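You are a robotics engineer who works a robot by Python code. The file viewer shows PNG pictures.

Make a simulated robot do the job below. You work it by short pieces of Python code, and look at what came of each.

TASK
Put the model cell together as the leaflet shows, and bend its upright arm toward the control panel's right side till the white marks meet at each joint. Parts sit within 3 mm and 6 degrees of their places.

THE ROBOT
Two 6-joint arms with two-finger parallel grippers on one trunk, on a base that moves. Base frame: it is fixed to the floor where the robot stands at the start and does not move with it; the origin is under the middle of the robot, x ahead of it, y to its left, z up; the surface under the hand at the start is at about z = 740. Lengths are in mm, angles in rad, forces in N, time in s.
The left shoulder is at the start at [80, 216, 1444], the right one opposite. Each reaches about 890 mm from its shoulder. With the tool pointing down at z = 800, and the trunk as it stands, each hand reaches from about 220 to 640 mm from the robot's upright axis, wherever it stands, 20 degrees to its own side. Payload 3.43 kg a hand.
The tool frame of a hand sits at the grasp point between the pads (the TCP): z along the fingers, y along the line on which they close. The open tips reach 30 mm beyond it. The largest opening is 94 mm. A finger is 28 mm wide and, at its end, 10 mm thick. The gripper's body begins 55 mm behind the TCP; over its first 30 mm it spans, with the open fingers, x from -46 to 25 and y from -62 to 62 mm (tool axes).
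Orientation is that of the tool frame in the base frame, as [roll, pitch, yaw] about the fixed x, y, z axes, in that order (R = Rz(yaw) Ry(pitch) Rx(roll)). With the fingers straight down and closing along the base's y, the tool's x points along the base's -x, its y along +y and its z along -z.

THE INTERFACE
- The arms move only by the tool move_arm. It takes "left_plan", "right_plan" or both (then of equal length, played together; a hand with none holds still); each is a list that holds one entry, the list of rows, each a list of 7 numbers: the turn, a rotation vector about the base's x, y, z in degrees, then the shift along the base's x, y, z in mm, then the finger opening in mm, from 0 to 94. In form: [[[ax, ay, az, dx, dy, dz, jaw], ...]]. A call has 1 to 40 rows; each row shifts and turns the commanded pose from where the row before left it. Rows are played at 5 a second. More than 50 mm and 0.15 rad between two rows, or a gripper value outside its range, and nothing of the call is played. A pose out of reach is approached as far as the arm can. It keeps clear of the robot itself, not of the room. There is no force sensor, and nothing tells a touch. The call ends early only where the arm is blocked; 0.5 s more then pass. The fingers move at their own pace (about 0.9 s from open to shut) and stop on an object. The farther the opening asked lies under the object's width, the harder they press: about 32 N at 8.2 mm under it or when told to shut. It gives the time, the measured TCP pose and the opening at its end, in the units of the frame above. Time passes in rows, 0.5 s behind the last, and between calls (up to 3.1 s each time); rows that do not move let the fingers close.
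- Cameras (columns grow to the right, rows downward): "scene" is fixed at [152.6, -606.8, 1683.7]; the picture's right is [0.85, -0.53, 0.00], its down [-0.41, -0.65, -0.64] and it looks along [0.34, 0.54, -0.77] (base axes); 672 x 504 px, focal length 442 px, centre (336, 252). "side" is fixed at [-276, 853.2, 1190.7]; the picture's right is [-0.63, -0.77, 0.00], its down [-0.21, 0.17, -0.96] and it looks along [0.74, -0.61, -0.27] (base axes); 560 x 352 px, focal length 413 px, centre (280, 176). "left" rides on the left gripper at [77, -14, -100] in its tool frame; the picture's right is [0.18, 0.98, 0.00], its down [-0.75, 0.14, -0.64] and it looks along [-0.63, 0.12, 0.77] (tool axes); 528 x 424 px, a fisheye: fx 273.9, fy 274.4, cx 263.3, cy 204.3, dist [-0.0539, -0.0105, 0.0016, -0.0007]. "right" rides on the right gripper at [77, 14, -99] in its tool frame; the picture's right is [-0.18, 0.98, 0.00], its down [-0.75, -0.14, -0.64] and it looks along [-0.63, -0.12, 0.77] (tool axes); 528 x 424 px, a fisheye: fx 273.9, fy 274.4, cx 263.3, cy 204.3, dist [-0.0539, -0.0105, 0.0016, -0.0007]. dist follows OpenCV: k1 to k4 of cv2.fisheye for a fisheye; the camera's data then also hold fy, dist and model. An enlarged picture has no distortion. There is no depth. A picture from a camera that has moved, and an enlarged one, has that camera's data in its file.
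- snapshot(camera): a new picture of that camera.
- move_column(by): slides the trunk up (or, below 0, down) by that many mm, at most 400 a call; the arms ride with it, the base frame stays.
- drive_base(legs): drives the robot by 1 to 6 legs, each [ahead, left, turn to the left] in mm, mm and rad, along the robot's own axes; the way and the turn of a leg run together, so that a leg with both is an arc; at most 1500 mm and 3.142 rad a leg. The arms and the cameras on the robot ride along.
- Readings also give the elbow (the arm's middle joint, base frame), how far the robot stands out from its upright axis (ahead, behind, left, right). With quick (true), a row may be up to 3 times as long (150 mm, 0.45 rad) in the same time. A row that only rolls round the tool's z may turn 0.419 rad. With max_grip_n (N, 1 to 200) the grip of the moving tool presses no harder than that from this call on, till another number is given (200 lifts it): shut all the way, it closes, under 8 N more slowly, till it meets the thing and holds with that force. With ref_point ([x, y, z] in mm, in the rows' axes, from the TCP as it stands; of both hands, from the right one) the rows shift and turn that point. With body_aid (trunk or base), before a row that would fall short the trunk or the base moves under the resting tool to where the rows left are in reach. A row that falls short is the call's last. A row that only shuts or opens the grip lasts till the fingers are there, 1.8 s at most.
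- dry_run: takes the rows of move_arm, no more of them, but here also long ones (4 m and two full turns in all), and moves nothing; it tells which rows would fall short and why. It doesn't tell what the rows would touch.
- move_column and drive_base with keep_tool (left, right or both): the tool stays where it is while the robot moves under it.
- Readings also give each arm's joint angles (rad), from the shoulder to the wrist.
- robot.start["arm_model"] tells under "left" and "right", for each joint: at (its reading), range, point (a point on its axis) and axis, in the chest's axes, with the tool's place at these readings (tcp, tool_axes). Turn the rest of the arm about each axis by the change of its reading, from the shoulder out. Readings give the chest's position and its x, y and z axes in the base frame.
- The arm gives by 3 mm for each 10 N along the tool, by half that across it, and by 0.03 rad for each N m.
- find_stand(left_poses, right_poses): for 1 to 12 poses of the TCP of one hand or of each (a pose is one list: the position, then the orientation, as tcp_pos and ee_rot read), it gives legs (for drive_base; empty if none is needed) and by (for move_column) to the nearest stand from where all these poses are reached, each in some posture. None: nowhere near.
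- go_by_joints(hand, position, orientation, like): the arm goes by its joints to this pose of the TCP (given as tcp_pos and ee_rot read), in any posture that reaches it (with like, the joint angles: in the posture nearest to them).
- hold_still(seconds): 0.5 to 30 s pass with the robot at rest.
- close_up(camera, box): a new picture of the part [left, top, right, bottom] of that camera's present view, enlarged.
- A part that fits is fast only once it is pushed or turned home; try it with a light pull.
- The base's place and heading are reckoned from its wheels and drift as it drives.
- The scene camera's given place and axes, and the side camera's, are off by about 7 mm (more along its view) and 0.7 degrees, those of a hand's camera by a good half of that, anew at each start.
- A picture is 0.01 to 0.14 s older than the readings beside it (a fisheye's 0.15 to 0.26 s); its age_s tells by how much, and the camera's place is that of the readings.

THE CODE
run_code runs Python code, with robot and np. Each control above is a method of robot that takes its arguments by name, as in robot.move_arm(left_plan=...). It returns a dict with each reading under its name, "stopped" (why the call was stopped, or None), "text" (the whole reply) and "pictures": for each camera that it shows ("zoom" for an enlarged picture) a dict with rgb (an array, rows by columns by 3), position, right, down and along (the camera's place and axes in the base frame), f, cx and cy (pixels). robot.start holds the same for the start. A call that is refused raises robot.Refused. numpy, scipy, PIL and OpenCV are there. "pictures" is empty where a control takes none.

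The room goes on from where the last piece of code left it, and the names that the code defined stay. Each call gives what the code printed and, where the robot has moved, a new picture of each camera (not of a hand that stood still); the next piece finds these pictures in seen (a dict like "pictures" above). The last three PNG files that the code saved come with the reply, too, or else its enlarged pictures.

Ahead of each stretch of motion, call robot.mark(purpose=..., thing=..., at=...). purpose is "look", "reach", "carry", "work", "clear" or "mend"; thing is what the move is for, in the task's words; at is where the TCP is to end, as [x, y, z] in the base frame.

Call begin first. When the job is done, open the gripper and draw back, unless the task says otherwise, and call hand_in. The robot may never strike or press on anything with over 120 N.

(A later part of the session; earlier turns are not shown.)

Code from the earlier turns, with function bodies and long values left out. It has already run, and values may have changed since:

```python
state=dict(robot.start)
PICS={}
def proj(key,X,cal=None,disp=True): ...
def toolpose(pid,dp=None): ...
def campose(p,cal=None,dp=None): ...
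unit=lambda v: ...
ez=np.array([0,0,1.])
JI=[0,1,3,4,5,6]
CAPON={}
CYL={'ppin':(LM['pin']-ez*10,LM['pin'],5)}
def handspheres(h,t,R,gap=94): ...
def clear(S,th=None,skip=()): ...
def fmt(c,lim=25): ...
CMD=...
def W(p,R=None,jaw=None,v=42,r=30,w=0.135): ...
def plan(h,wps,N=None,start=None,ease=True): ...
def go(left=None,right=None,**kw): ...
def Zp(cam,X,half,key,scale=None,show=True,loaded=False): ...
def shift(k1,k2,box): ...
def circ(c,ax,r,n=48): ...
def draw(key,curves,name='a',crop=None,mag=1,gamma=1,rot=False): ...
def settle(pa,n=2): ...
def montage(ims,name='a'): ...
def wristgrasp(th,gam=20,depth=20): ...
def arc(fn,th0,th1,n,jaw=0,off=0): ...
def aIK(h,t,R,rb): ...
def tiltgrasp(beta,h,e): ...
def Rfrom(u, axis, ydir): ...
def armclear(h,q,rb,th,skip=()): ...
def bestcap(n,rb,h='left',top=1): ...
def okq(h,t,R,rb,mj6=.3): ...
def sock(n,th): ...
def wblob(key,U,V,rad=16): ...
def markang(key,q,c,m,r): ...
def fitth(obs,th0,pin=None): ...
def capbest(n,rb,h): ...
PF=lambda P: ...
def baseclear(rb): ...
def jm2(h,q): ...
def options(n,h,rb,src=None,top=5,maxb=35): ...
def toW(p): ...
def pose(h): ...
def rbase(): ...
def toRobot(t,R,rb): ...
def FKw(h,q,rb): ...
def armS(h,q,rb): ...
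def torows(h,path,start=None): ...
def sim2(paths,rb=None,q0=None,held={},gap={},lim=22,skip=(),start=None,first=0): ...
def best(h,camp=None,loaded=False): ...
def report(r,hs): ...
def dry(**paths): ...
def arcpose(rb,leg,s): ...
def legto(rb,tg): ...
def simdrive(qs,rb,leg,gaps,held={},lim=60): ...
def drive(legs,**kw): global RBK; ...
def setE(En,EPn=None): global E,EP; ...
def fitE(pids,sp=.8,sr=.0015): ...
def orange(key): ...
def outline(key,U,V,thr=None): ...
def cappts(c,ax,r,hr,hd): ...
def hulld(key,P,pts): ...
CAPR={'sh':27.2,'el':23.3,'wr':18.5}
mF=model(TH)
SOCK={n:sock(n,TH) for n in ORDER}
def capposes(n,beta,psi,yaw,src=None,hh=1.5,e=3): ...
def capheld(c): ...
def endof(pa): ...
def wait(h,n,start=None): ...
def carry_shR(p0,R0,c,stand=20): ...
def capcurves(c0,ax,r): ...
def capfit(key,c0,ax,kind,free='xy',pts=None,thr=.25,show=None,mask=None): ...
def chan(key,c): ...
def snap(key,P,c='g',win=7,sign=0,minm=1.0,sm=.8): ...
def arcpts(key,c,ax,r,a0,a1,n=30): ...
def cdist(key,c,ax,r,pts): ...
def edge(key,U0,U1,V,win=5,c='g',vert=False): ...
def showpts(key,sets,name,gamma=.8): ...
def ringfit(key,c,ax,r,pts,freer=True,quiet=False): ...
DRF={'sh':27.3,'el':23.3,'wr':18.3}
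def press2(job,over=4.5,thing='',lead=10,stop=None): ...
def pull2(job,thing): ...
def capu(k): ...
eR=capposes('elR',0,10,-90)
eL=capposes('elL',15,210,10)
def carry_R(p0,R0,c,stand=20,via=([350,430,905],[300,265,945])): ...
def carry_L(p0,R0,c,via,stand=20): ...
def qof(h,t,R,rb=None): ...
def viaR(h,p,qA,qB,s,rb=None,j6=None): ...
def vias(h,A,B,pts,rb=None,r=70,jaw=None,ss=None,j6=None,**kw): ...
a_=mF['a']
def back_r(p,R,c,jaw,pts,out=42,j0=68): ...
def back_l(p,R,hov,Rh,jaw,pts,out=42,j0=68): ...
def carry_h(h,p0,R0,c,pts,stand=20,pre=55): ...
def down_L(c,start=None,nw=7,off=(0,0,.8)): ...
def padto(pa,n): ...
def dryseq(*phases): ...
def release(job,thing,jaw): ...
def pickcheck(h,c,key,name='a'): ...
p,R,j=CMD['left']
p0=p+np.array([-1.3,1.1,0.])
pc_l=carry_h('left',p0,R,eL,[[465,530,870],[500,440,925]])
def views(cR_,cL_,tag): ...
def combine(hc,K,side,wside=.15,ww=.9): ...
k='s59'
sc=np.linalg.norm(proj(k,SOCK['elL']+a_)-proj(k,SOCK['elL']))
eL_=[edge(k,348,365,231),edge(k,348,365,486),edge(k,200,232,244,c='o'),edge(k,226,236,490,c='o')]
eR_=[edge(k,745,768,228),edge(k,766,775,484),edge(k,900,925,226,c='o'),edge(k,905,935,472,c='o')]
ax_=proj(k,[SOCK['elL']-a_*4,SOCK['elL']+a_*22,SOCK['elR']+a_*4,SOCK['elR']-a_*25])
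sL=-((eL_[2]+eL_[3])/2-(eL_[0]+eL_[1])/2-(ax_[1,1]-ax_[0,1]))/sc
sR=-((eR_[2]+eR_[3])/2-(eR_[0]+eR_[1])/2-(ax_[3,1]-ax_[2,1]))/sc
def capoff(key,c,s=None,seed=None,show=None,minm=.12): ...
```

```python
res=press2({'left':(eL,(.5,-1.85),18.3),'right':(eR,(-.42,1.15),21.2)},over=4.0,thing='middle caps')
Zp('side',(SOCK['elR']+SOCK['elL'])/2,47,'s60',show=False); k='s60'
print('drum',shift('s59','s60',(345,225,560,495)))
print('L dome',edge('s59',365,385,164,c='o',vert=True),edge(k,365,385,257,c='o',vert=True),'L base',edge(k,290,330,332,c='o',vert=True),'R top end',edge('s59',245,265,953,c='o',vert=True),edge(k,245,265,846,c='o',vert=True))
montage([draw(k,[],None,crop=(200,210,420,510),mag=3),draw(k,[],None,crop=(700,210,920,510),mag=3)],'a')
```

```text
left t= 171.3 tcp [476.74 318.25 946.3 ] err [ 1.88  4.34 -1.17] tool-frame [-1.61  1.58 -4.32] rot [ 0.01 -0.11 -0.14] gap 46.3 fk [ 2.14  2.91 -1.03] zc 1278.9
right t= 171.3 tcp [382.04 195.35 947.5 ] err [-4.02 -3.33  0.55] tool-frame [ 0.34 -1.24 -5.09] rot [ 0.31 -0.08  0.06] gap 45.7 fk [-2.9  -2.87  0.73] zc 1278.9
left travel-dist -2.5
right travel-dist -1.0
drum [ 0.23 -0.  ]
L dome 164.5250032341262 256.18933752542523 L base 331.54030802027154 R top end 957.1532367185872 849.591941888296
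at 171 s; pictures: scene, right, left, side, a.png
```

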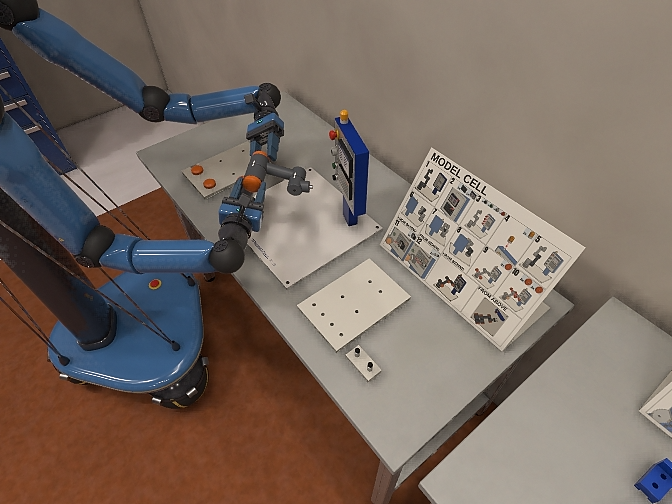

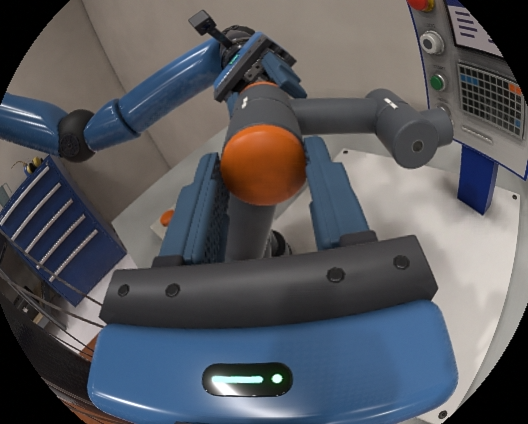

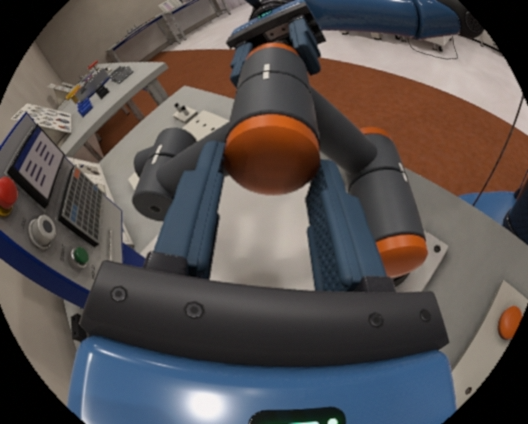

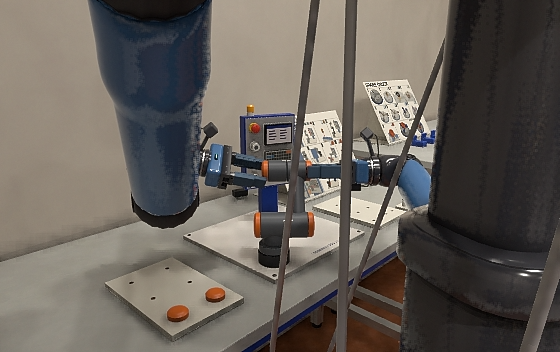

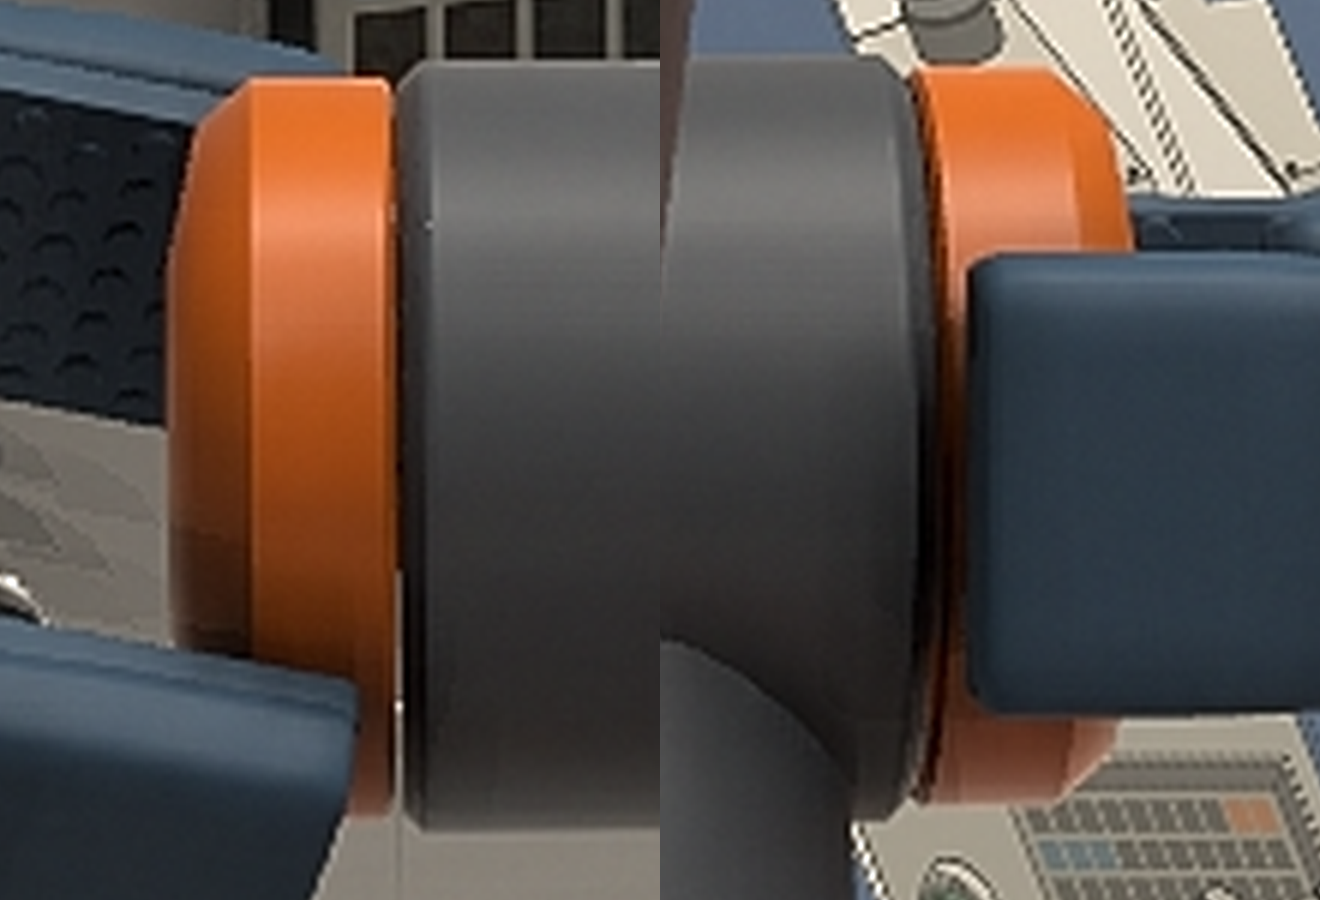

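```python
CAPON.update(elL=True,elR=True); rb=rbase()
for n,h,src in(('wrR','right','wrL'),('wrR','right','wrR'),('wrL','left','wrR'),('wrL','left','wrL')):
    print(n,h,'from',src)
    for o in options(n,h,rb,src=src,top=9,maxb=45): print('  ',*o)
print({h:np.array(state[h+'_joint angles'])[JI] for h in CMD})
```

```text
wrR right from wrL
   3.6 15 270 30 25 0.32 [0.4, 0.25, 1.4, 1.55, -1.31, 0.08] [-0.94, 0.22, 1.62, -0.04, -1.59, 0.15]
   3.61 15 255 50 24 0.31 [0.4, 0.25, 1.34, 1.63, -1.32, -0.24] [-0.9, 0.23, 1.62, 0.06, -1.59, -0.23]
   3.62 15 285 20 24 0.31 [0.4, 0.25, 1.43, 1.47, -1.33, 0.38] [-0.96, 0.23, 1.61, -0.09, -1.6, 0.33]
   3.86 15 240 60 20 0.3 [0.4, 0.27, 1.28, 1.71, -1.35, -0.56] [-0.88, 0.23, 1.61, 0.11, -1.6, -0.41]
   4.01 15 300 10 20 0.29 [0.4, 0.27, 1.45, 1.41, -1.37, 0.68] [-0.97, 0.24, 1.6, -0.13, -1.61, 0.52]
   4.08 25 300 0 23 0.37 [0.37, 0.17, 1.63, 1.25, -1.24, 0.82] [-1.05, 0.17, 1.66, -0.31, -1.51, 0.76]
   4.1 25 270 30 26 0.33 [0.37, 0.13, 1.55, 1.52, -1.11, 0.12] [-0.95, 0.11, 1.73, -0.07, -1.41, 0.16]
   4.1 25 285 10 25 0.34 [0.37, 0.14, 1.61, 1.37, -1.16, 0.49] [-1.02, 0.14, 1.69, -0.24, -1.47, 0.57]
   4.11 25 255 50 25 0.35 [0.37, 0.15, 1.46, 1.68, -1.12, -0.25] [-0.87, 0.12, 1.73, 0.11, -1.42, -0.25]
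wrR right from wrR
   3.7 15 270 20 25 0.28 [0.4, 0.25, 1.4, 1.55, -1.31, 0.08] [-0.78, 0.12, 1.75, -0.04, -1.62, 0.16]
   3.71 15 255 30 24 0.28 [0.4, 0.25, 1.34, 1.63, -1.32, -0.24] [-0.75, 0.12, 1.76, 0.01, -1.62, -0.03]
   3.78 15 285 10 24 0.27 [0.4, 0.25, 1.43, 1.47, -1.33, 0.38] [-0.8, 0.13, 1.75, -0.09, -1.63, 0.35]
   4.01 15 240 40 20 0.28 [0.4, 0.27, 1.28, 1.71, -1.35, -0.56] [-0.73, 0.13, 1.75, 0.06, -1.62, -0.21]
   4.01 25 300 -10 23 0.36 [0.37, 0.17, 1.63, 1.25, -1.24, 0.82] [-0.91, 0.07, 1.78, -0.31, -1.55, 0.78]
   4.04 25 255 40 25 0.35 [0.37, 0.15, 1.46, 1.68, -1.12, -0.25] [-0.71, 0.02, 1.85, 0.11, -1.44, -0.24]
   4.04 25 270 20 26 0.33 [0.37, 0.13, 1.55, 1.52, -1.11, 0.12] [-0.8, 0.01, 1.85, -0.08, -1.43, 0.18]
   4.05 25 285 0 25 0.34 [0.37, 0.14, 1.61, 1.37, -1.16, 0.49] [-0.87, 0.05, 1.81, -0.25, -1.5, 0.59]
   4.09 25 240 60 23 0.38 [0.37, 0.18, 1.35, 1.82, -1.18, -0.62] [-0.63, 0.05, 1.8, 0.27, -1.51, -0.64]
wrL left from wrR
   5.38 35 210 20 21 0.22 [-0.22, 0.81, 0.8, 1.04, -1.45, 1.07] [-0.73, -0.16, 1.97, -0.59, -1.64, 1.25]
   5.5 35 225 20 25 0.22 [-0.21, 0.7, 0.94, 1.12, -1.35, 0.87] [-0.73, -0.16, 1.97, -0.59, -1.64, 1.25]
   5.71 25 240 10 27 0.22 [-0.19, 0.82, 0.57, 1.39, -1.37, 0.34] [-0.59, -0.16, 2.03, -0.37, -1.63, 0.96]
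   5.8 35 240 20 27 0.22 [-0.21, 0.63, 0.99, 1.25, -1.25, 0.6] [-0.73, -0.16, 1.97, -0.59, -1.64, 1.25]
   5.91 35 270 -90 27 0.21 [-0.2, 0.6, 0.84, 1.63, -1.16, -0.14] [-0.01, -0.17, 1.98, 0.59, -1.61, -1.21]
   5.98 -35 30 -160 21 0.22 [-0.22, 0.81, 0.8, 1.04, -1.45, -2.07] [-0.73, -0.16, 1.97, -0.59, -1.64, -1.89]
   6.04 45 210 30 21 0.2 [-0.26, 0.73, 1.04, 0.86, -1.45, 1.25] [-0.85, -0.11, 1.84, -0.8, -1.73, 1.5]
   6.1 -35 45 -160 25 0.22 [-0.21, 0.7, 0.94, 1.12, -1.35, -2.27] [-0.73, -0.16, 1.97, -0.59, -1.64, -1.89]
   6.11 35 255 -90 28 0.21 [-0.2, 0.59, 0.96, 1.42, -1.17, 0.26] [-0.01, -0.17, 1.98, 0.59, -1.61, -1.21]
wrL left from wrL
   6.39 35 210 40 21 0.14 [-0.22, 0.81, 0.8, 1.04, -1.45, 1.07] [-0.6, -0.24, 2.04, -0.62, -1.75, 1.43]
   6.56 35 225 40 25 0.14 [-0.21, 0.7, 0.94, 1.12, -1.35, 0.87] [-0.6, -0.24, 2.04, -0.62, -1.75, 1.43]
   6.9 35 240 40 27 0.14 [-0.21, 0.63, 0.99, 1.25, -1.25, 0.6] [-0.6, -0.24, 2.04, -0.62, -1.75, 1.43]
   6.92 45 210 40 21 0.13 [-0.26, 0.73, 1.04, 0.86, -1.45, 1.25] [-0.73, -0.25, 1.97, -0.8, -1.76, 1.54]
   6.95 25 240 40 27 0.13 [-0.19, 0.82, 0.57, 1.39, -1.37, 0.34] [-0.47, -0.23, 2.09, -0.44, -1.77, 1.32]
   6.99 -35 30 -140 21 0.14 [-0.22, 0.81, 0.8, 1.04, -1.45, -2.07] [-0.6, -0.24, 2.04, -0.62, -1.75, -1.71]
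   7.05 45 225 40 24 0.13 [-0.25, 0.61, 1.19, 0.93, -1.3, 1.05] [-0.73, -0.25, 1.97, -0.8, -1.76, 1.54]
   7.16 -35 45 -140 25 0.14 [-0.21, 0.7, 0.94, 1.12, -1.35, -2.27] [-0.6, -0.24, 2.04, -0.62, -1.75, -1.71]
   7.16 45 195 40 18 0.13 [-0.26, 0.89, 0.78, 0.81, -1.55, 1.37] [-0.73, -0.25, 1.97, -0.8, -1.76, 1.54]
{'left': array([-0.14,  0.59,  1.07,  1.35, -1.71,  1.1 ]), 'right': array([ 0.44,  0.11,  1.65,  1.58, -1.62,  1.94])}
at 171 s; pictures: none, as the robot has not moved
```

```python
wR=capposes('wrR',25,285,10,src='wrL',e=2.5); wL=capposes('wrL',35,215,20,src='wrR',e=1.5); jW=2*wR['r']+13
st={'right':(CMD['right'][0]-eR['ax']*3,CMD['right'][1],60),'left':(CMD['left'][0]-eL['ax']*3,CMD['left'][1],60)}
def hoverR(h,hov,c): q=qof(h,c['tp'],c['Rp']); return viaR(h,hov,q,q,0)
hov=np.array([490,745,880.]); Rh=hoverR('left',hov,wL)
def mkA(st):
    pa_r=back_r(*st['right'][:2],wR,jW,[[290,245,940],[285,420,900]],out=48,j0=60)
    pa_l=back_l(*st['left'][:2],hov,Rh,jW,[[540,480,935],[520,630,905]],j0=60); return pa_r,pa_l
pa_r,pa_l=mkA(st)
q=sim2({'right':pa_r,'left':pa_l},start=st,lim=40,first=2)
st2={'right':(wR['tp'],wR['Rp'],0),'left':endof(pa_l)}
RV=[[285,420,885],[280,250,920],[365,140,925]]
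pb_r=carry_h('right',wR['tp'],wR['Rp'],wR,RV,pre=65,stand=22)
def down_L2(c,start=None,nw=9,off=(0,0,1.6)):
    st_=start or CMD['left']; B=(c['tp']+ez*45,c['Rp'])
    return wait('left',nw,start)+plan('left',vias('left',st_[:2],B,[[420,610,860]])+[W(*B,r=30),W(c['tp']+ez*14,v=18,r=5),W(c['tp']+off,v=10)],start=start)
pb_l=down_L2(wL,st2['left'])
q2=sim2({'right':pb_r,'left':pb_l},q0=q,start=st2,held={'right':capheld(wR)},gap={'right':36},skip=('capwrL',),first=3,lim=45)
LV=[[440,470,870],[540,385,915]]
pc_l=carry_h('left',wL['tp'],wL['Rp'],wL,LV,pre=60,stand=22)
q3=sim2({'left':pc_l},q0=q2,start={'right':endof(pb_r),'left':(wL['tp'],wL['Rp'],0)},held={'right':capheld(wR),'left':capheld(wL)},gap={'right':36,'left':36},skip=('capwrR','capwrL'),first=3,lim=45)
dryseq({'right':pa_r,'left':pa_l},{'right':pb_r,'left':pb_l},{'left':pc_l})
for h,c in(('right',wR),('left',wL)): print(h,fmt(clear(handspheres(h,c['ti']+c['ax']*4,c['Ri'],52)),35))
```

```text
right: rows 29 ikerr 0.0 jm 0.23 dq 0.11 |j6| 1.47 q [-1.03  0.15  1.69 -0.24 -1.47  0.57] | ctray:4(finger) capwrL:6(finger) table:14(finger) el:18(finger) capwrR:31(finger) upper:38(finger)
left: rows 20 ikerr 0.0 jm 0.24 dq 0.14 |j6| 1.64 q [ 0.08  0.02  2.05 -0.59 -1.64  1.24] | 
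   arms apart (13, 25)
right: rows 21 ikerr 0.1 jm 0.14 dq 0.18 |j6| 1.21 q [ 0.43  0.15  1.59  1.39 -1.21  0.46] | wr:14(held) stub:15(held) mpin:26(held) el:26(finger) sh:29(held) upper:36(held) capwrR:44(finger) ctray:45(held)
left: rows 21 ikerr 0.0 jm 0.26 dq 0.12 |j6| 1.64 q [-0.73 -0.16  1.98 -0.59 -1.64  1.24] | ctray:5(finger) capwrR:7(finger) table:16(finger)
   arms apart (14, 1)
left: rows 18 ikerr 0.0 jm 0.28 dq 0.21 |j6| 1.43 q [-0.18  0.8   0.8   1.07 -1.43  0.96] | wr:14(held) fore:19(held) ctray:44(held)
   arms apart (100, 17)
right hand would fall short: row 13, 14, 15, 16 (row 13: the arm would meet the robot's body; short by 14.0 mm and 0.07 rad; another posture of the arm reaches the last pose; with body_aid the robot looks for a place from which the rows are in reach)
right wr:7(finger) stub:16(finger) mpin:26(finger)
left wr:7(finger) fore:14(finger)
at 171 s; pictures: scene, side
```

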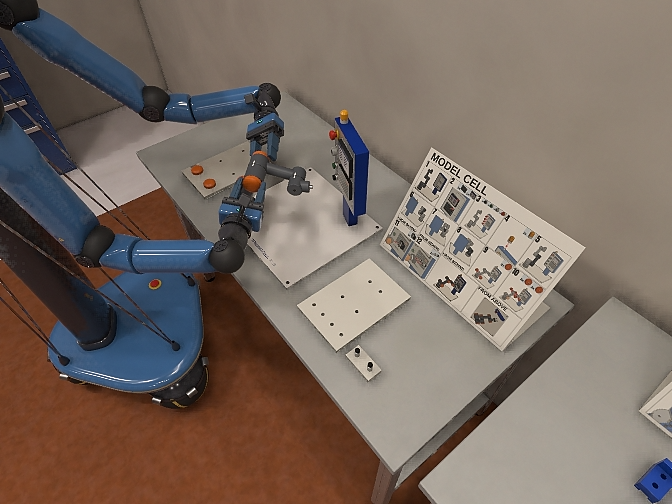

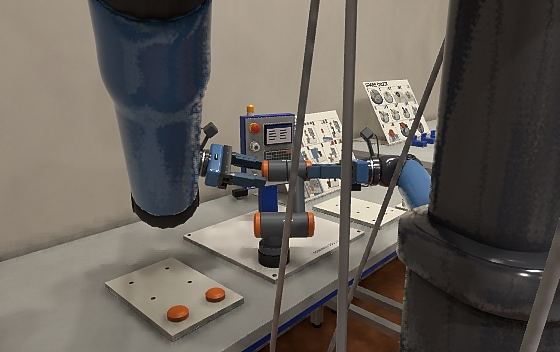

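```python
hov=np.array([480,800,880.]); Rh=hoverR('left',hov,wL)
for beta,psi,yaw,src in[(25,285,10,'wrL'),(25,285,30,'wrL'),(25,285,50,'wrL'),(15,285,20,'wrL'),(15,285,45,'wrL')]:
    wR=capposes('wrR',beta,psi,yaw,src=src,e=2.5); pa_r,pa_l=mkA(st); print(beta,psi,yaw)
    q=sim2({'right':pa_r,'left':pa_l},start=st,lim=10,first=2); dryseq({'right':pa_r,'left':pa_l})
```

```text
25 285 10
right: rows 29 ikerr 0.0 jm 0.23 dq 0.11 |j6| 1.47 q [-1.03  0.15  1.69 -0.24 -1.47  0.57] | ctray:4(finger) capwrL:6(finger)
left: rows 21 ikerr 0.0 jm 0.24 dq 0.13 |j6| 1.64 q [ 0.21  0.01  2.05 -0.59 -1.64  1.24] | 
   arms apart (37, 25)
right hand would fall short: row 26, 27, 29 (row 26: the arm would meet the robot's body; short by 15.0 mm and 0.052 rad; no clear posture reaches the last pose from here; it does with the base 0.0 mm ahead and 100.0 to the left; it does with the tool turned by [0.192, -0.157, 0.07] rad about the base axes; with body_aid the robot looks for a place from which the rows are in reach)
25 285 30
right: rows 31 ikerr 0.0 jm 0.26 dq 0.10 |j6| 1.41 q [-0.95  0.12  1.73 -0.07 -1.41  0.17] | ctray:4(finger) capwrL:6(finger)
left: rows 21 ikerr 0.0 jm 0.24 dq 0.13 |j6| 1.64 q [ 0.21  0.01  2.05 -0.59 -1.64  1.24] | 
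   arms apart (48, 27)
every row is in reach
25 285 50
right: rows 32 ikerr 0.0 jm 0.26 dq 0.11 |j6| 1.42 q [-0.88  0.12  1.72  0.11 -1.42 -0.25] | ctray:4(finger) capwrL:7(finger)
left: rows 21 ikerr 0.0 jm 0.24 dq 0.13 |j6| 1.64 q [ 0.21  0.01  2.05 -0.59 -1.64  1.24] | 
   arms apart (63, 28)
every row is in reach
15 285 20
right: rows 30 ikerr 0.0 jm 0.23 dq 0.10 |j6| 1.60 q [-0.96  0.23  1.61 -0.09 -1.6   0.34] | ctray:3(finger) capwrL:6(finger)
left: rows 21 ikerr 0.0 jm 0.24 dq 0.13 |j6| 1.64 q [ 0.21  0.01  2.05 -0.59 -1.64  1.24] | 
   arms apart (40, 26)
every row is in reach
15 285 45
right: rows 32 ikerr 0.0 jm 0.23 dq 0.10 |j6| 1.59 q [-0.91  0.23  1.62  0.04 -1.59 -0.13] | ctray:3(finger) capwrL:6(finger)
left: rows 21 ikerr 0.0 jm 0.24 dq 0.13 |j6| 1.64 q [ 0.21  0.01  2.05 -0.59 -1.64  1.24] | 
   arms apart (48, 28)
every row is in reach
at 171 s; pictures: scene, side
```

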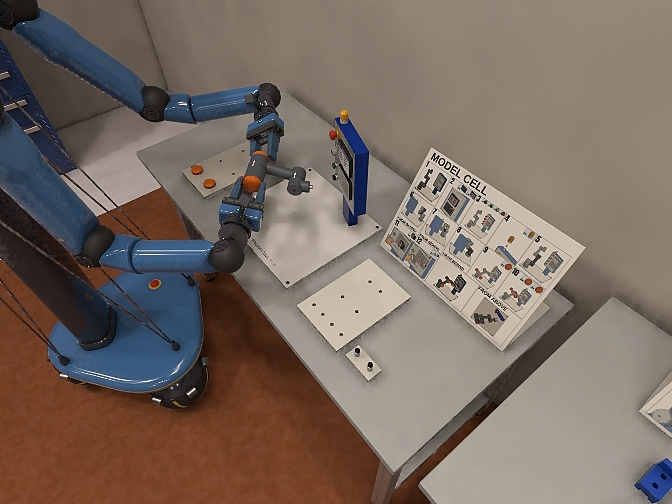

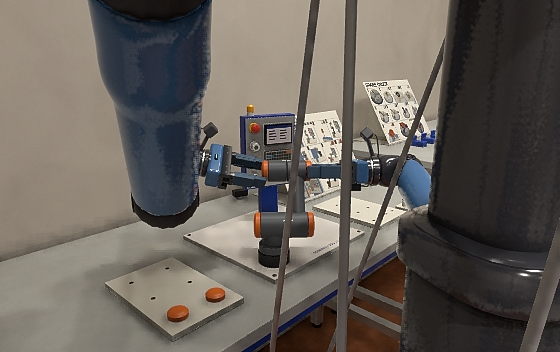

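```python
wR=capposes('wrR',25,285,35,src='wrL',e=2.5); pa_r,pa_l=mkA(st)
q=sim2({'right':pa_r,'left':pa_l},start=st,lim=30,first=2); st2={'right':(wR['tp'],wR['Rp'],0),'left':endof(pa_l)}
pb_r=carry_h('right',wR['tp'],wR['Rp'],wR,RV,pre=65,stand=22); pb_l=down_L2(wL,st2['left'],nw=7)
q2=sim2({'right':pb_r,'left':pb_l},q0=q,start=st2,held={'right':capheld(wR)},gap={'right':36},skip=('capwrL',),first=3,lim=35)
assert dryseq({'right':pa_r,'left':pa_l},{'right':pb_r,'left':pb_l},{'left':pc_l})
release({'left':(eL['ax'],2.9),'right':(eR['ax'],2.9)},'middle caps',60)
Zp('side',(SOCK['elR']+SOCK['elL'])/2,47,'s61',show=False)
for k in('s60','s61'): print(k,[round(x,2) for x in(edge(k,365,385,257,c='o',vert=True),edge(k,290,330,332,c='o',vert=True),edge(k,290,320,236,c='o'),edge(k,245,265,849,c='o',vert=True),edge(k,795,820,232,c='o'))])
print('drum',shift('s60','s61',(345,225,560,495)))
draw('s61',[],'a')
```

```text
right: rows 31 ikerr 0.0 jm 0.27 dq 0.10 |j6| 1.41 q [-0.93  0.11  1.73 -0.03 -1.41  0.06] | ctray:4(finger) capwrL:6(finger) table:14(finger) el:18(finger)
left: rows 21 ikerr 0.0 jm 0.24 dq 0.13 |j6| 1.64 q [ 0.21  0.01  2.05 -0.59 -1.64  1.24] | 
   arms apart (51, 27)
right: rows 23 ikerr 0.0 jm 0.17 dq 0.16 |j6| 1.21 q [ 0.43  0.15  1.59  1.39 -1.21  0.46] | wr:14(held) stub:15(held) el:25(finger) mpin:26(held) sh:30(held)
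left: rows 20 ikerr 0.0 jm 0.26 dq 0.12 |j6| 1.64 q [-0.73 -0.16  1.98 -0.59 -1.64  1.24] | ctray:5(finger) capwrR:7(finger) table:16(finger)
   arms apart (56, 1)
every row is in reach
left t= 172.2 tcp [476.25 315.85 945.3 ] err [-0.38 -0.37 -2.17] tool-frame [-1.64  1.15  0.98] rot [ 0.01 -0.11 -0.14] gap 60.4 fk [ 0.44 -0.06 -0.31] zc 1279.0
right t= 172.2 tcp [382.83 196.45 947.9 ] err [-1.46  0.07  0.95] tool-frame [ 0.72 -1.35 -0.83] rot [ 0.31 -0.08  0.06] gap 59.8 fk [-0.17  0.68  1.61] zc 1279.0
s60 [np.float64(256.19), np.float64(331.54), np.float64(236.13), np.float64(850.45), np.float64(232.6)]
s61 [np.float64(256.24), np.float64(331.56), np.float64(235.97), np.float64(850.62), np.float64(232.58)]
drum [0.05 0.06]
at 172 s; pictures: scene, right, left, side, a.png
```

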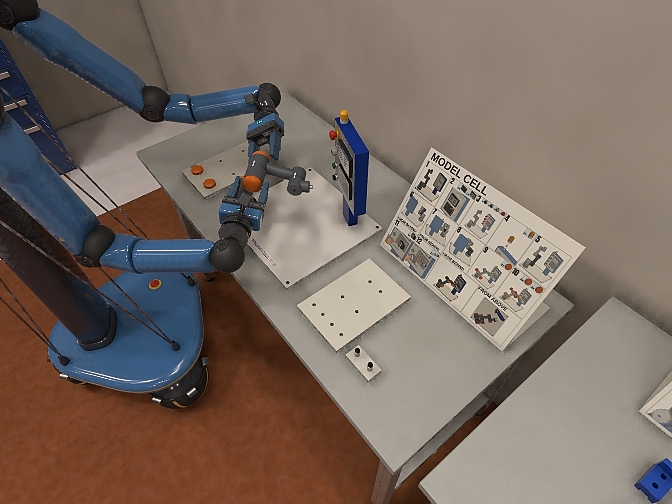

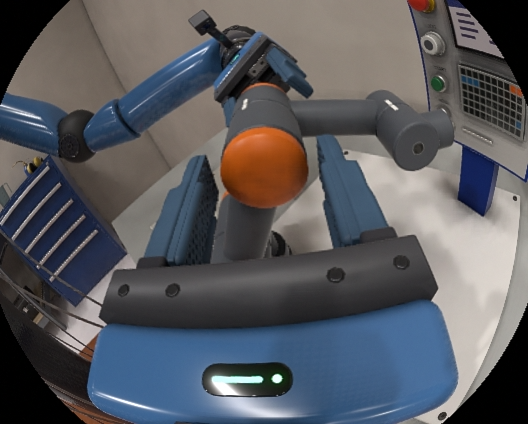

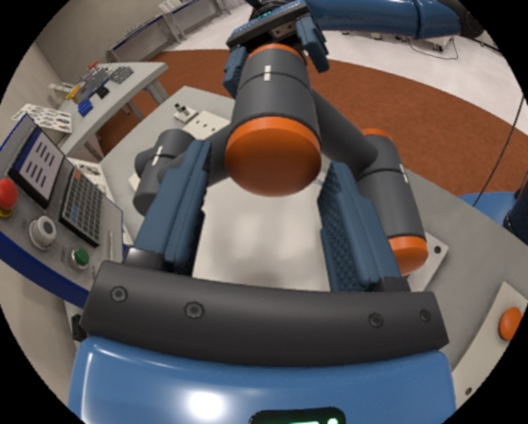

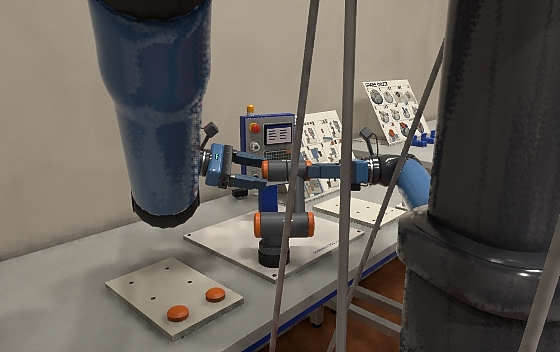

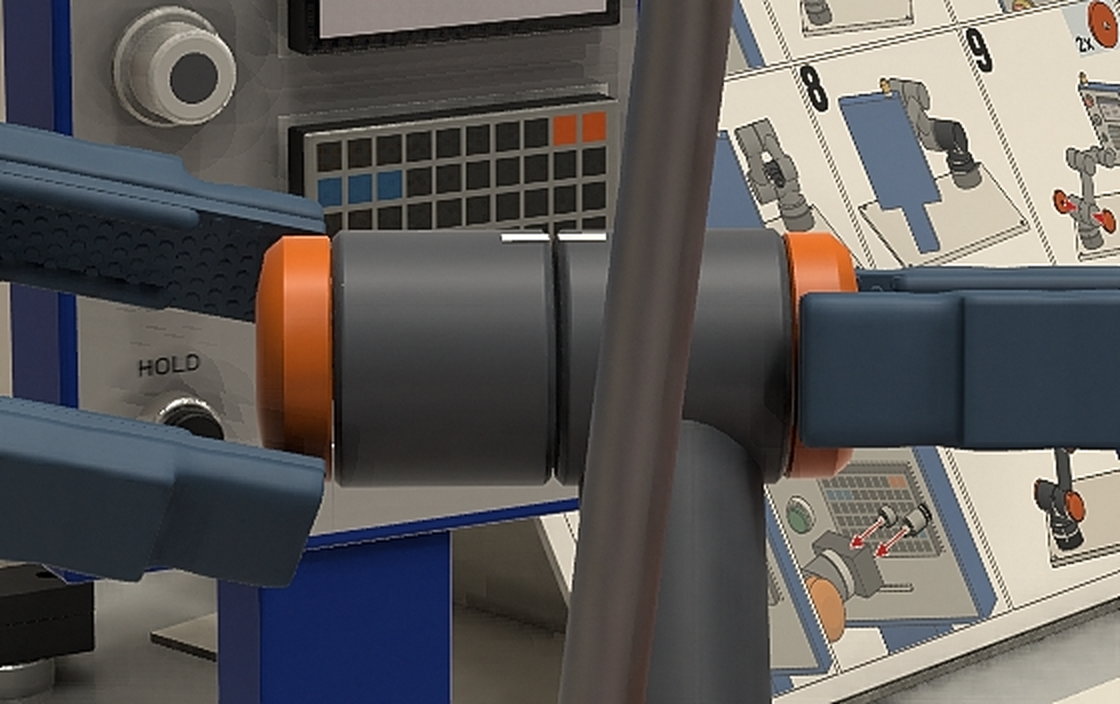

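```python
pa_r,pa_l=mkA(CMD); sim2({'right':pa_r,'left':pa_l},lim=20,first=2)
robot.mark(purpose='reach',thing='small cap',at=wR['tp'].tolist())
go(right=settle(pa_r,3),left=pa_l)
corr=pickcheck('right',wR,'r62')
```

```text
right: rows 31 ikerr 0.0 jm 0.27 dq 0.10 |j6| 1.41 q [-0.93  0.11  1.73 -0.03 -1.41  0.06] | ctray:4(finger) capwrL:6(finger) table:14(finger) el:18(finger)
left: rows 21 ikerr 0.0 jm 0.24 dq 0.13 |j6| 1.63 q [ 0.21  0.01  2.05 -0.59 -1.63  1.24] | 
   arms apart (51, 27)
left t= 179.1 tcp [481.68 799.87 880.3 ] err [ 1.68 -0.13  0.3 ] tool-frame [-0.21 -1.67  0.31] rot [-0.32  0.38  0.06] gap 50.6 fk [1.9  0.17 1.06] zc 1278.9
right t= 179.1 tcp [334.38 584.49 788.7 ] err [-1.01  0.53  0.71] tool-frame [ 0.18  1.02 -0.86] rot [-0.38  0.6   0.07] gap 50.9 fk [0.13 0.25 1.26] zc 1278.9
  ring n=30/30 r=18.90 rms=0.32 shift(d,z) -0.01 0.0
  ring n=30/30 r=18.99 rms=0.20 shift(d,z) -0.47 0.0
corr [ 1.06 -0.12 -1.31] in tool [12.19 -0.71 33.94] want [12.37  0.   32.42] off [-0.83  0.61  0.63] tips 2.8
at 179 s; pictures: scene, right, left, side, a.png
```

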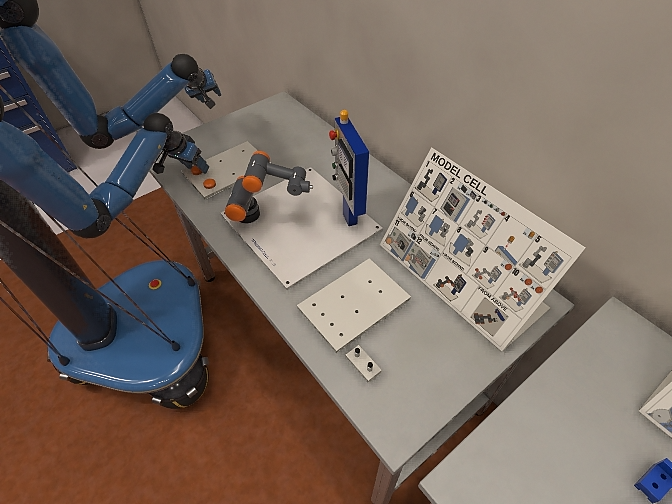

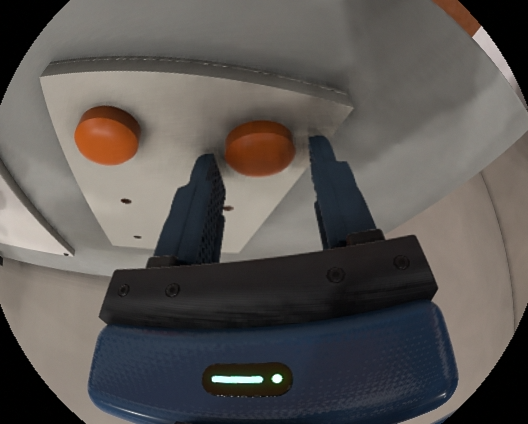

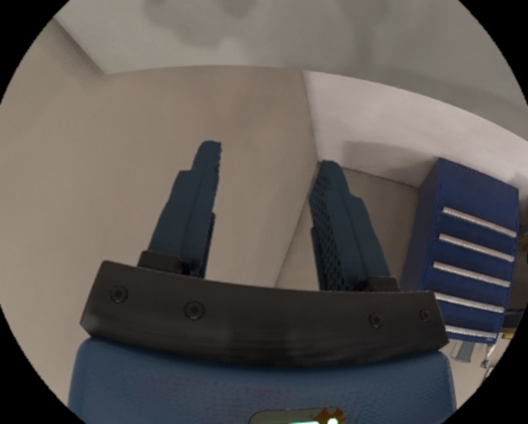

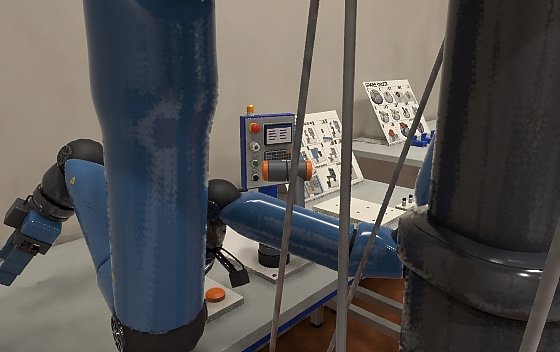

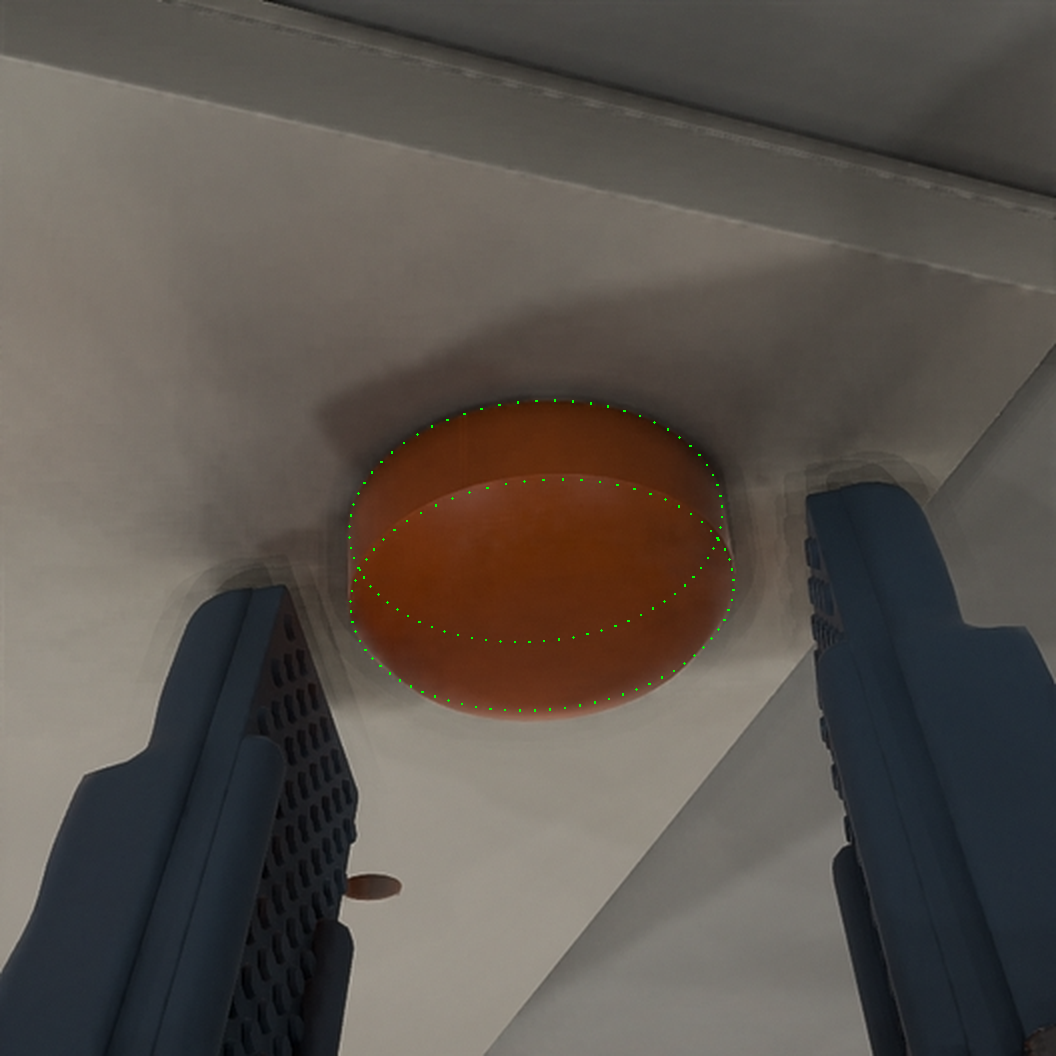

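```python
Zp('scene',(SOCK['wrR']+SOCK['wrL'])/2,56,'c62',show=False)
p,R,j=CMD['right']; p0=p+np.array([.9,-.1,-1.1])
go(right=[(p0,R,j),(p0,R,0)]); assert 32<state['right_finger_gap']<40
CYL.pop('capwrL'); wR['pb']=wR['pb']+[0,0,.2]; wR['ti']=SOCK['wrR']-wR['Ri']@wR['pb']
pb_r=carry_h('right',p0,R,wR,RV,pre=65,stand=22); pb_l=down_L2(wL,nw=7,off=(-.8,1.5,1.6))
sim2({'right':pb_r,'left':pb_l},held={'right':capheld(wR)},gap={'right':36},first=3,lim=25)
robot.mark(purpose='carry',thing='small cap',at=wR['ti'].tolist())
go(right=settle(pb_r,1),left=pb_l)
corr=pickcheck('left',wL,'l63')
draw('c62',[SOCK['wrR'][None],circ(SOCK['wrR'],a_,18.4,48),circ(SOCK['wrL']-a_*1.5,a_,19.8,48)],'b',crop=(330,200,700,560),mag=3)
```

```text
right t= 180.5 tcp [336.68 584.1  788.1 ] err [0.39 0.24 1.21] tool-frame [-0.92 -0.03 -0.9 ] rot [-0.43  0.56  0.04] gap 36.7 fk [-0.09  0.8   1.88] zc 1278.9
right: rows 23 ikerr 0.0 jm 0.17 dq 0.16 |j6| 1.21 q [ 0.43  0.15  1.59  1.39 -1.21  0.46] | wr:14(held) stub:15(held) el:25(finger)
left: rows 20 ikerr 0.0 jm 0.26 dq 0.12 |j6| 1.64 q [-0.73 -0.17  1.98 -0.59 -1.64  1.24] | ctray:5(finger) capwrR:5(finger) table:16(finger)
   arms apart (55, 1)
left t= 185.5 tcp [341.95 500.62 786.4 ] err [ 1.86  0.76 -1.99] tool-frame [-0.5   0.08  2.78] rot [0.11 0.34 0.25] gap 50.6 fk [ 1.09  0.8  -0.45] zc 1278.9
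right t= 185.5 tcp [452.16 125.17 920.5 ] err [-1.4   0.26 -0.82] tool-frame [ 0.65 -1.12 -1.01] rot [-0.03  0.08  0.59] gap 36.7 fk [-0.46  0.53  0.62] zc 1278.9
  ring n=30/30 r=18.90 rms=0.73 shift(d,z) -0.03 0.0
  ring n=30/30 r=18.84 rms=0.74 shift(d,z) 0.15 0.0
corr [ 0.83 -0.46 -0.17] in tool [13.22 -0.72 32.58] want [13.63  0.   32.09] off [ 1.71  0.61 -1.41] tips 1.6
at 186 s; pictures: scene, right, left, side, a.png, b.png
```

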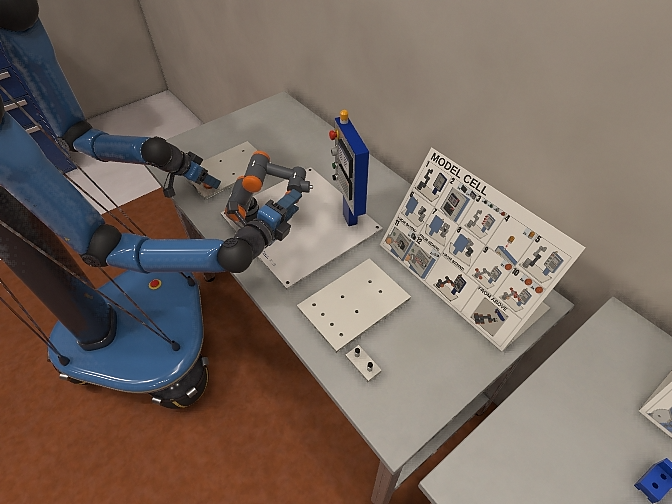

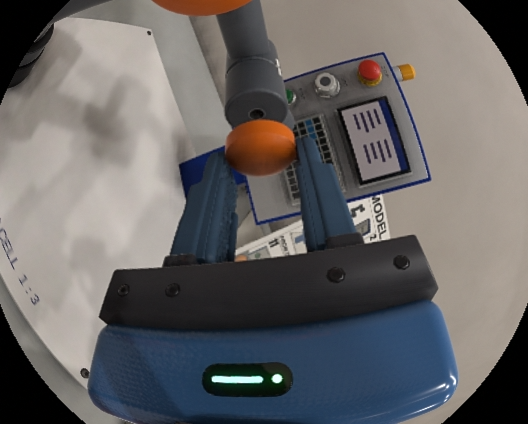

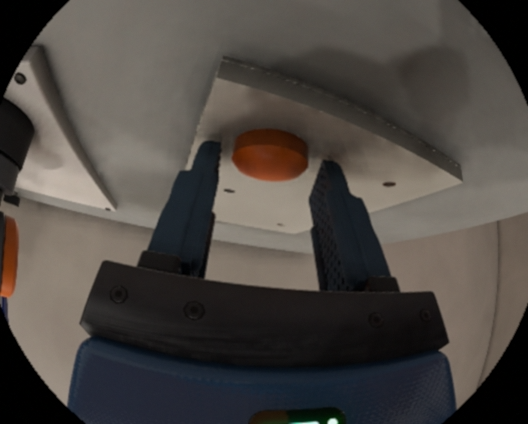

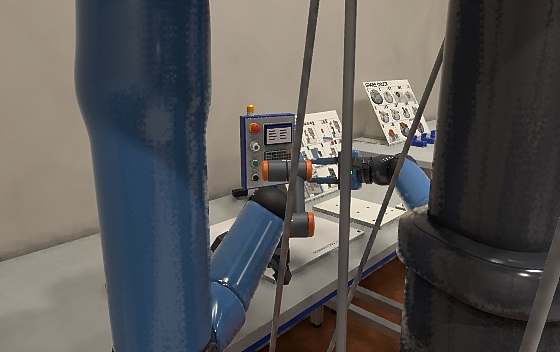

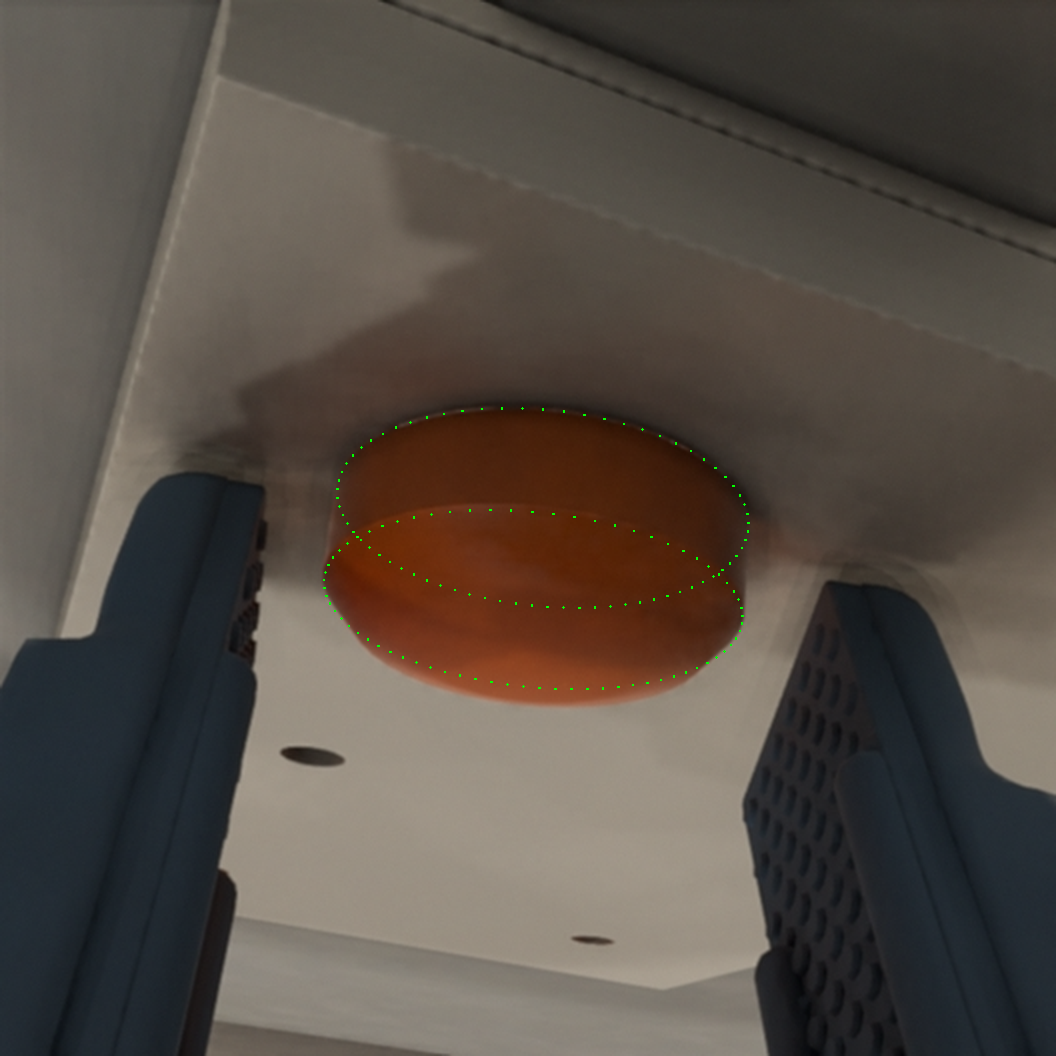

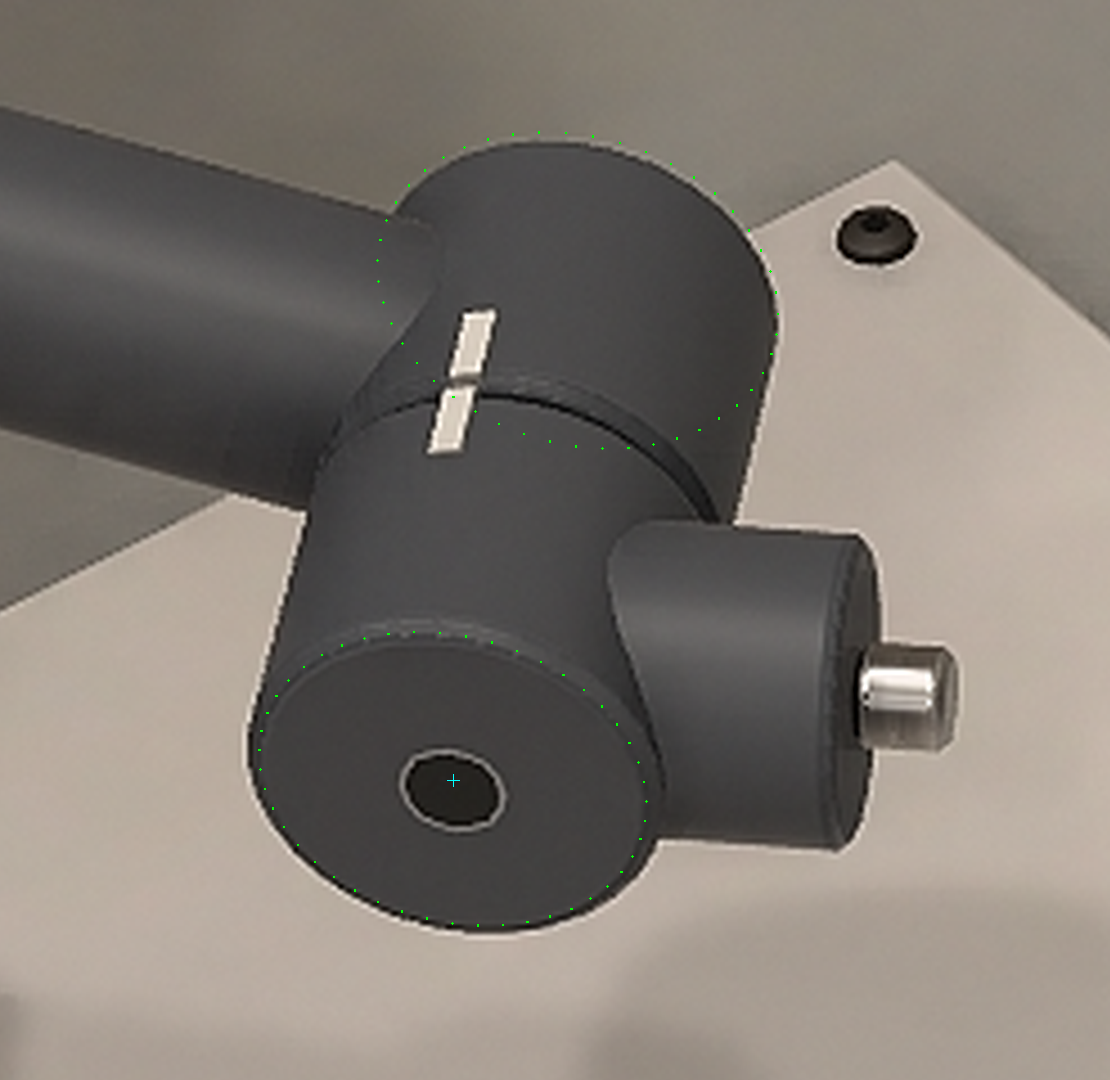

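```python
p,R,j=CMD['left']; p0=p+np.array([.6,-.5,0.]); CYL.pop('capwrR'); wL['ti']=SOCK['wrL']-wL['Ri']@wL['pb']
pc_l=carry_h('left',p0,R,wL,LV,pre=60,stand=22)
sim2({'left':pc_l},held={'left':capheld(wL),'right':capheld(wR)},gap={'left':36,'right':36},first=3,lim=35)
for h,c in(('right',wR),('left',wL)):
    S=handspheres(h,c['ti']+c['ax']*4,c['Ri'],52); print(h,'camera',fmt(clear(S[S[:,4]==3]),80),'| body',fmt(clear(S[S[:,4]==1]),60))
robot.mark(purpose='reach',thing='small cap',at=p0.tolist())
go(left=[(p0,R,j),(p0,R,0)]); assert 32<state['left_finger_gap']<40
robot.mark(purpose='carry',thing='small cap',at=wL['ti'].tolist())
go(left=settle(pc_l,4))
views(wR,wL,'64')
def cc(key,c):
    t,R=toolpose(PICS[key]['pid']); return capcurves(t+R@c['pb'],-R@c['u'],CAPR[c['n'][:2]])+[circ(SOCK[c['n']],c['ax'],18.4,60),circ(SOCK[c['n']],c['ax'],4.8,24)]
draw('l64',cc('l64',wL),'a',gamma=.7); draw('r64',cc('r64',wR),'b',gamma=.7); draw('c64',cc('l64',wL)+cc('r64',wR),'c',crop=(300,120,700,620),mag=2.2)
```

```text
left: rows 18 ikerr 0.0 jm 0.28 dq 0.21 |j6| 1.43 q [-0.18  0.8   0.8   1.07 -1.43  0.96] | wr:14(held) fore:19(held)
   arms apart (100, 17)
right camera el:47(cam) upper:65(cam) | body el:60(body)
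left camera el:72(cam) | body el:52(body)
left t= 186.8 tcp [339.76 498.81 786.5 ] err [-0.93 -0.55 -1.89] tool-frame [ 1.96 -0.19  0.94] rot [0.11 0.34 0.25] gap 35.4 fk [ 0.55 -0.02  0.  ] zc 1278.9
left t= 191.3 tcp [564.39 270.94 926.6 ] err [-0.4  -1.95  0.02] tool-frame [ 0.63 -0.72  1.75] rot [-0.11 -0.12 -0.06] gap 35.4 fk [ 0.65 -1.52  1.32] zc 1278.9
at 191 s; pictures: scene, left, side, a.png, b.png, c.png
```

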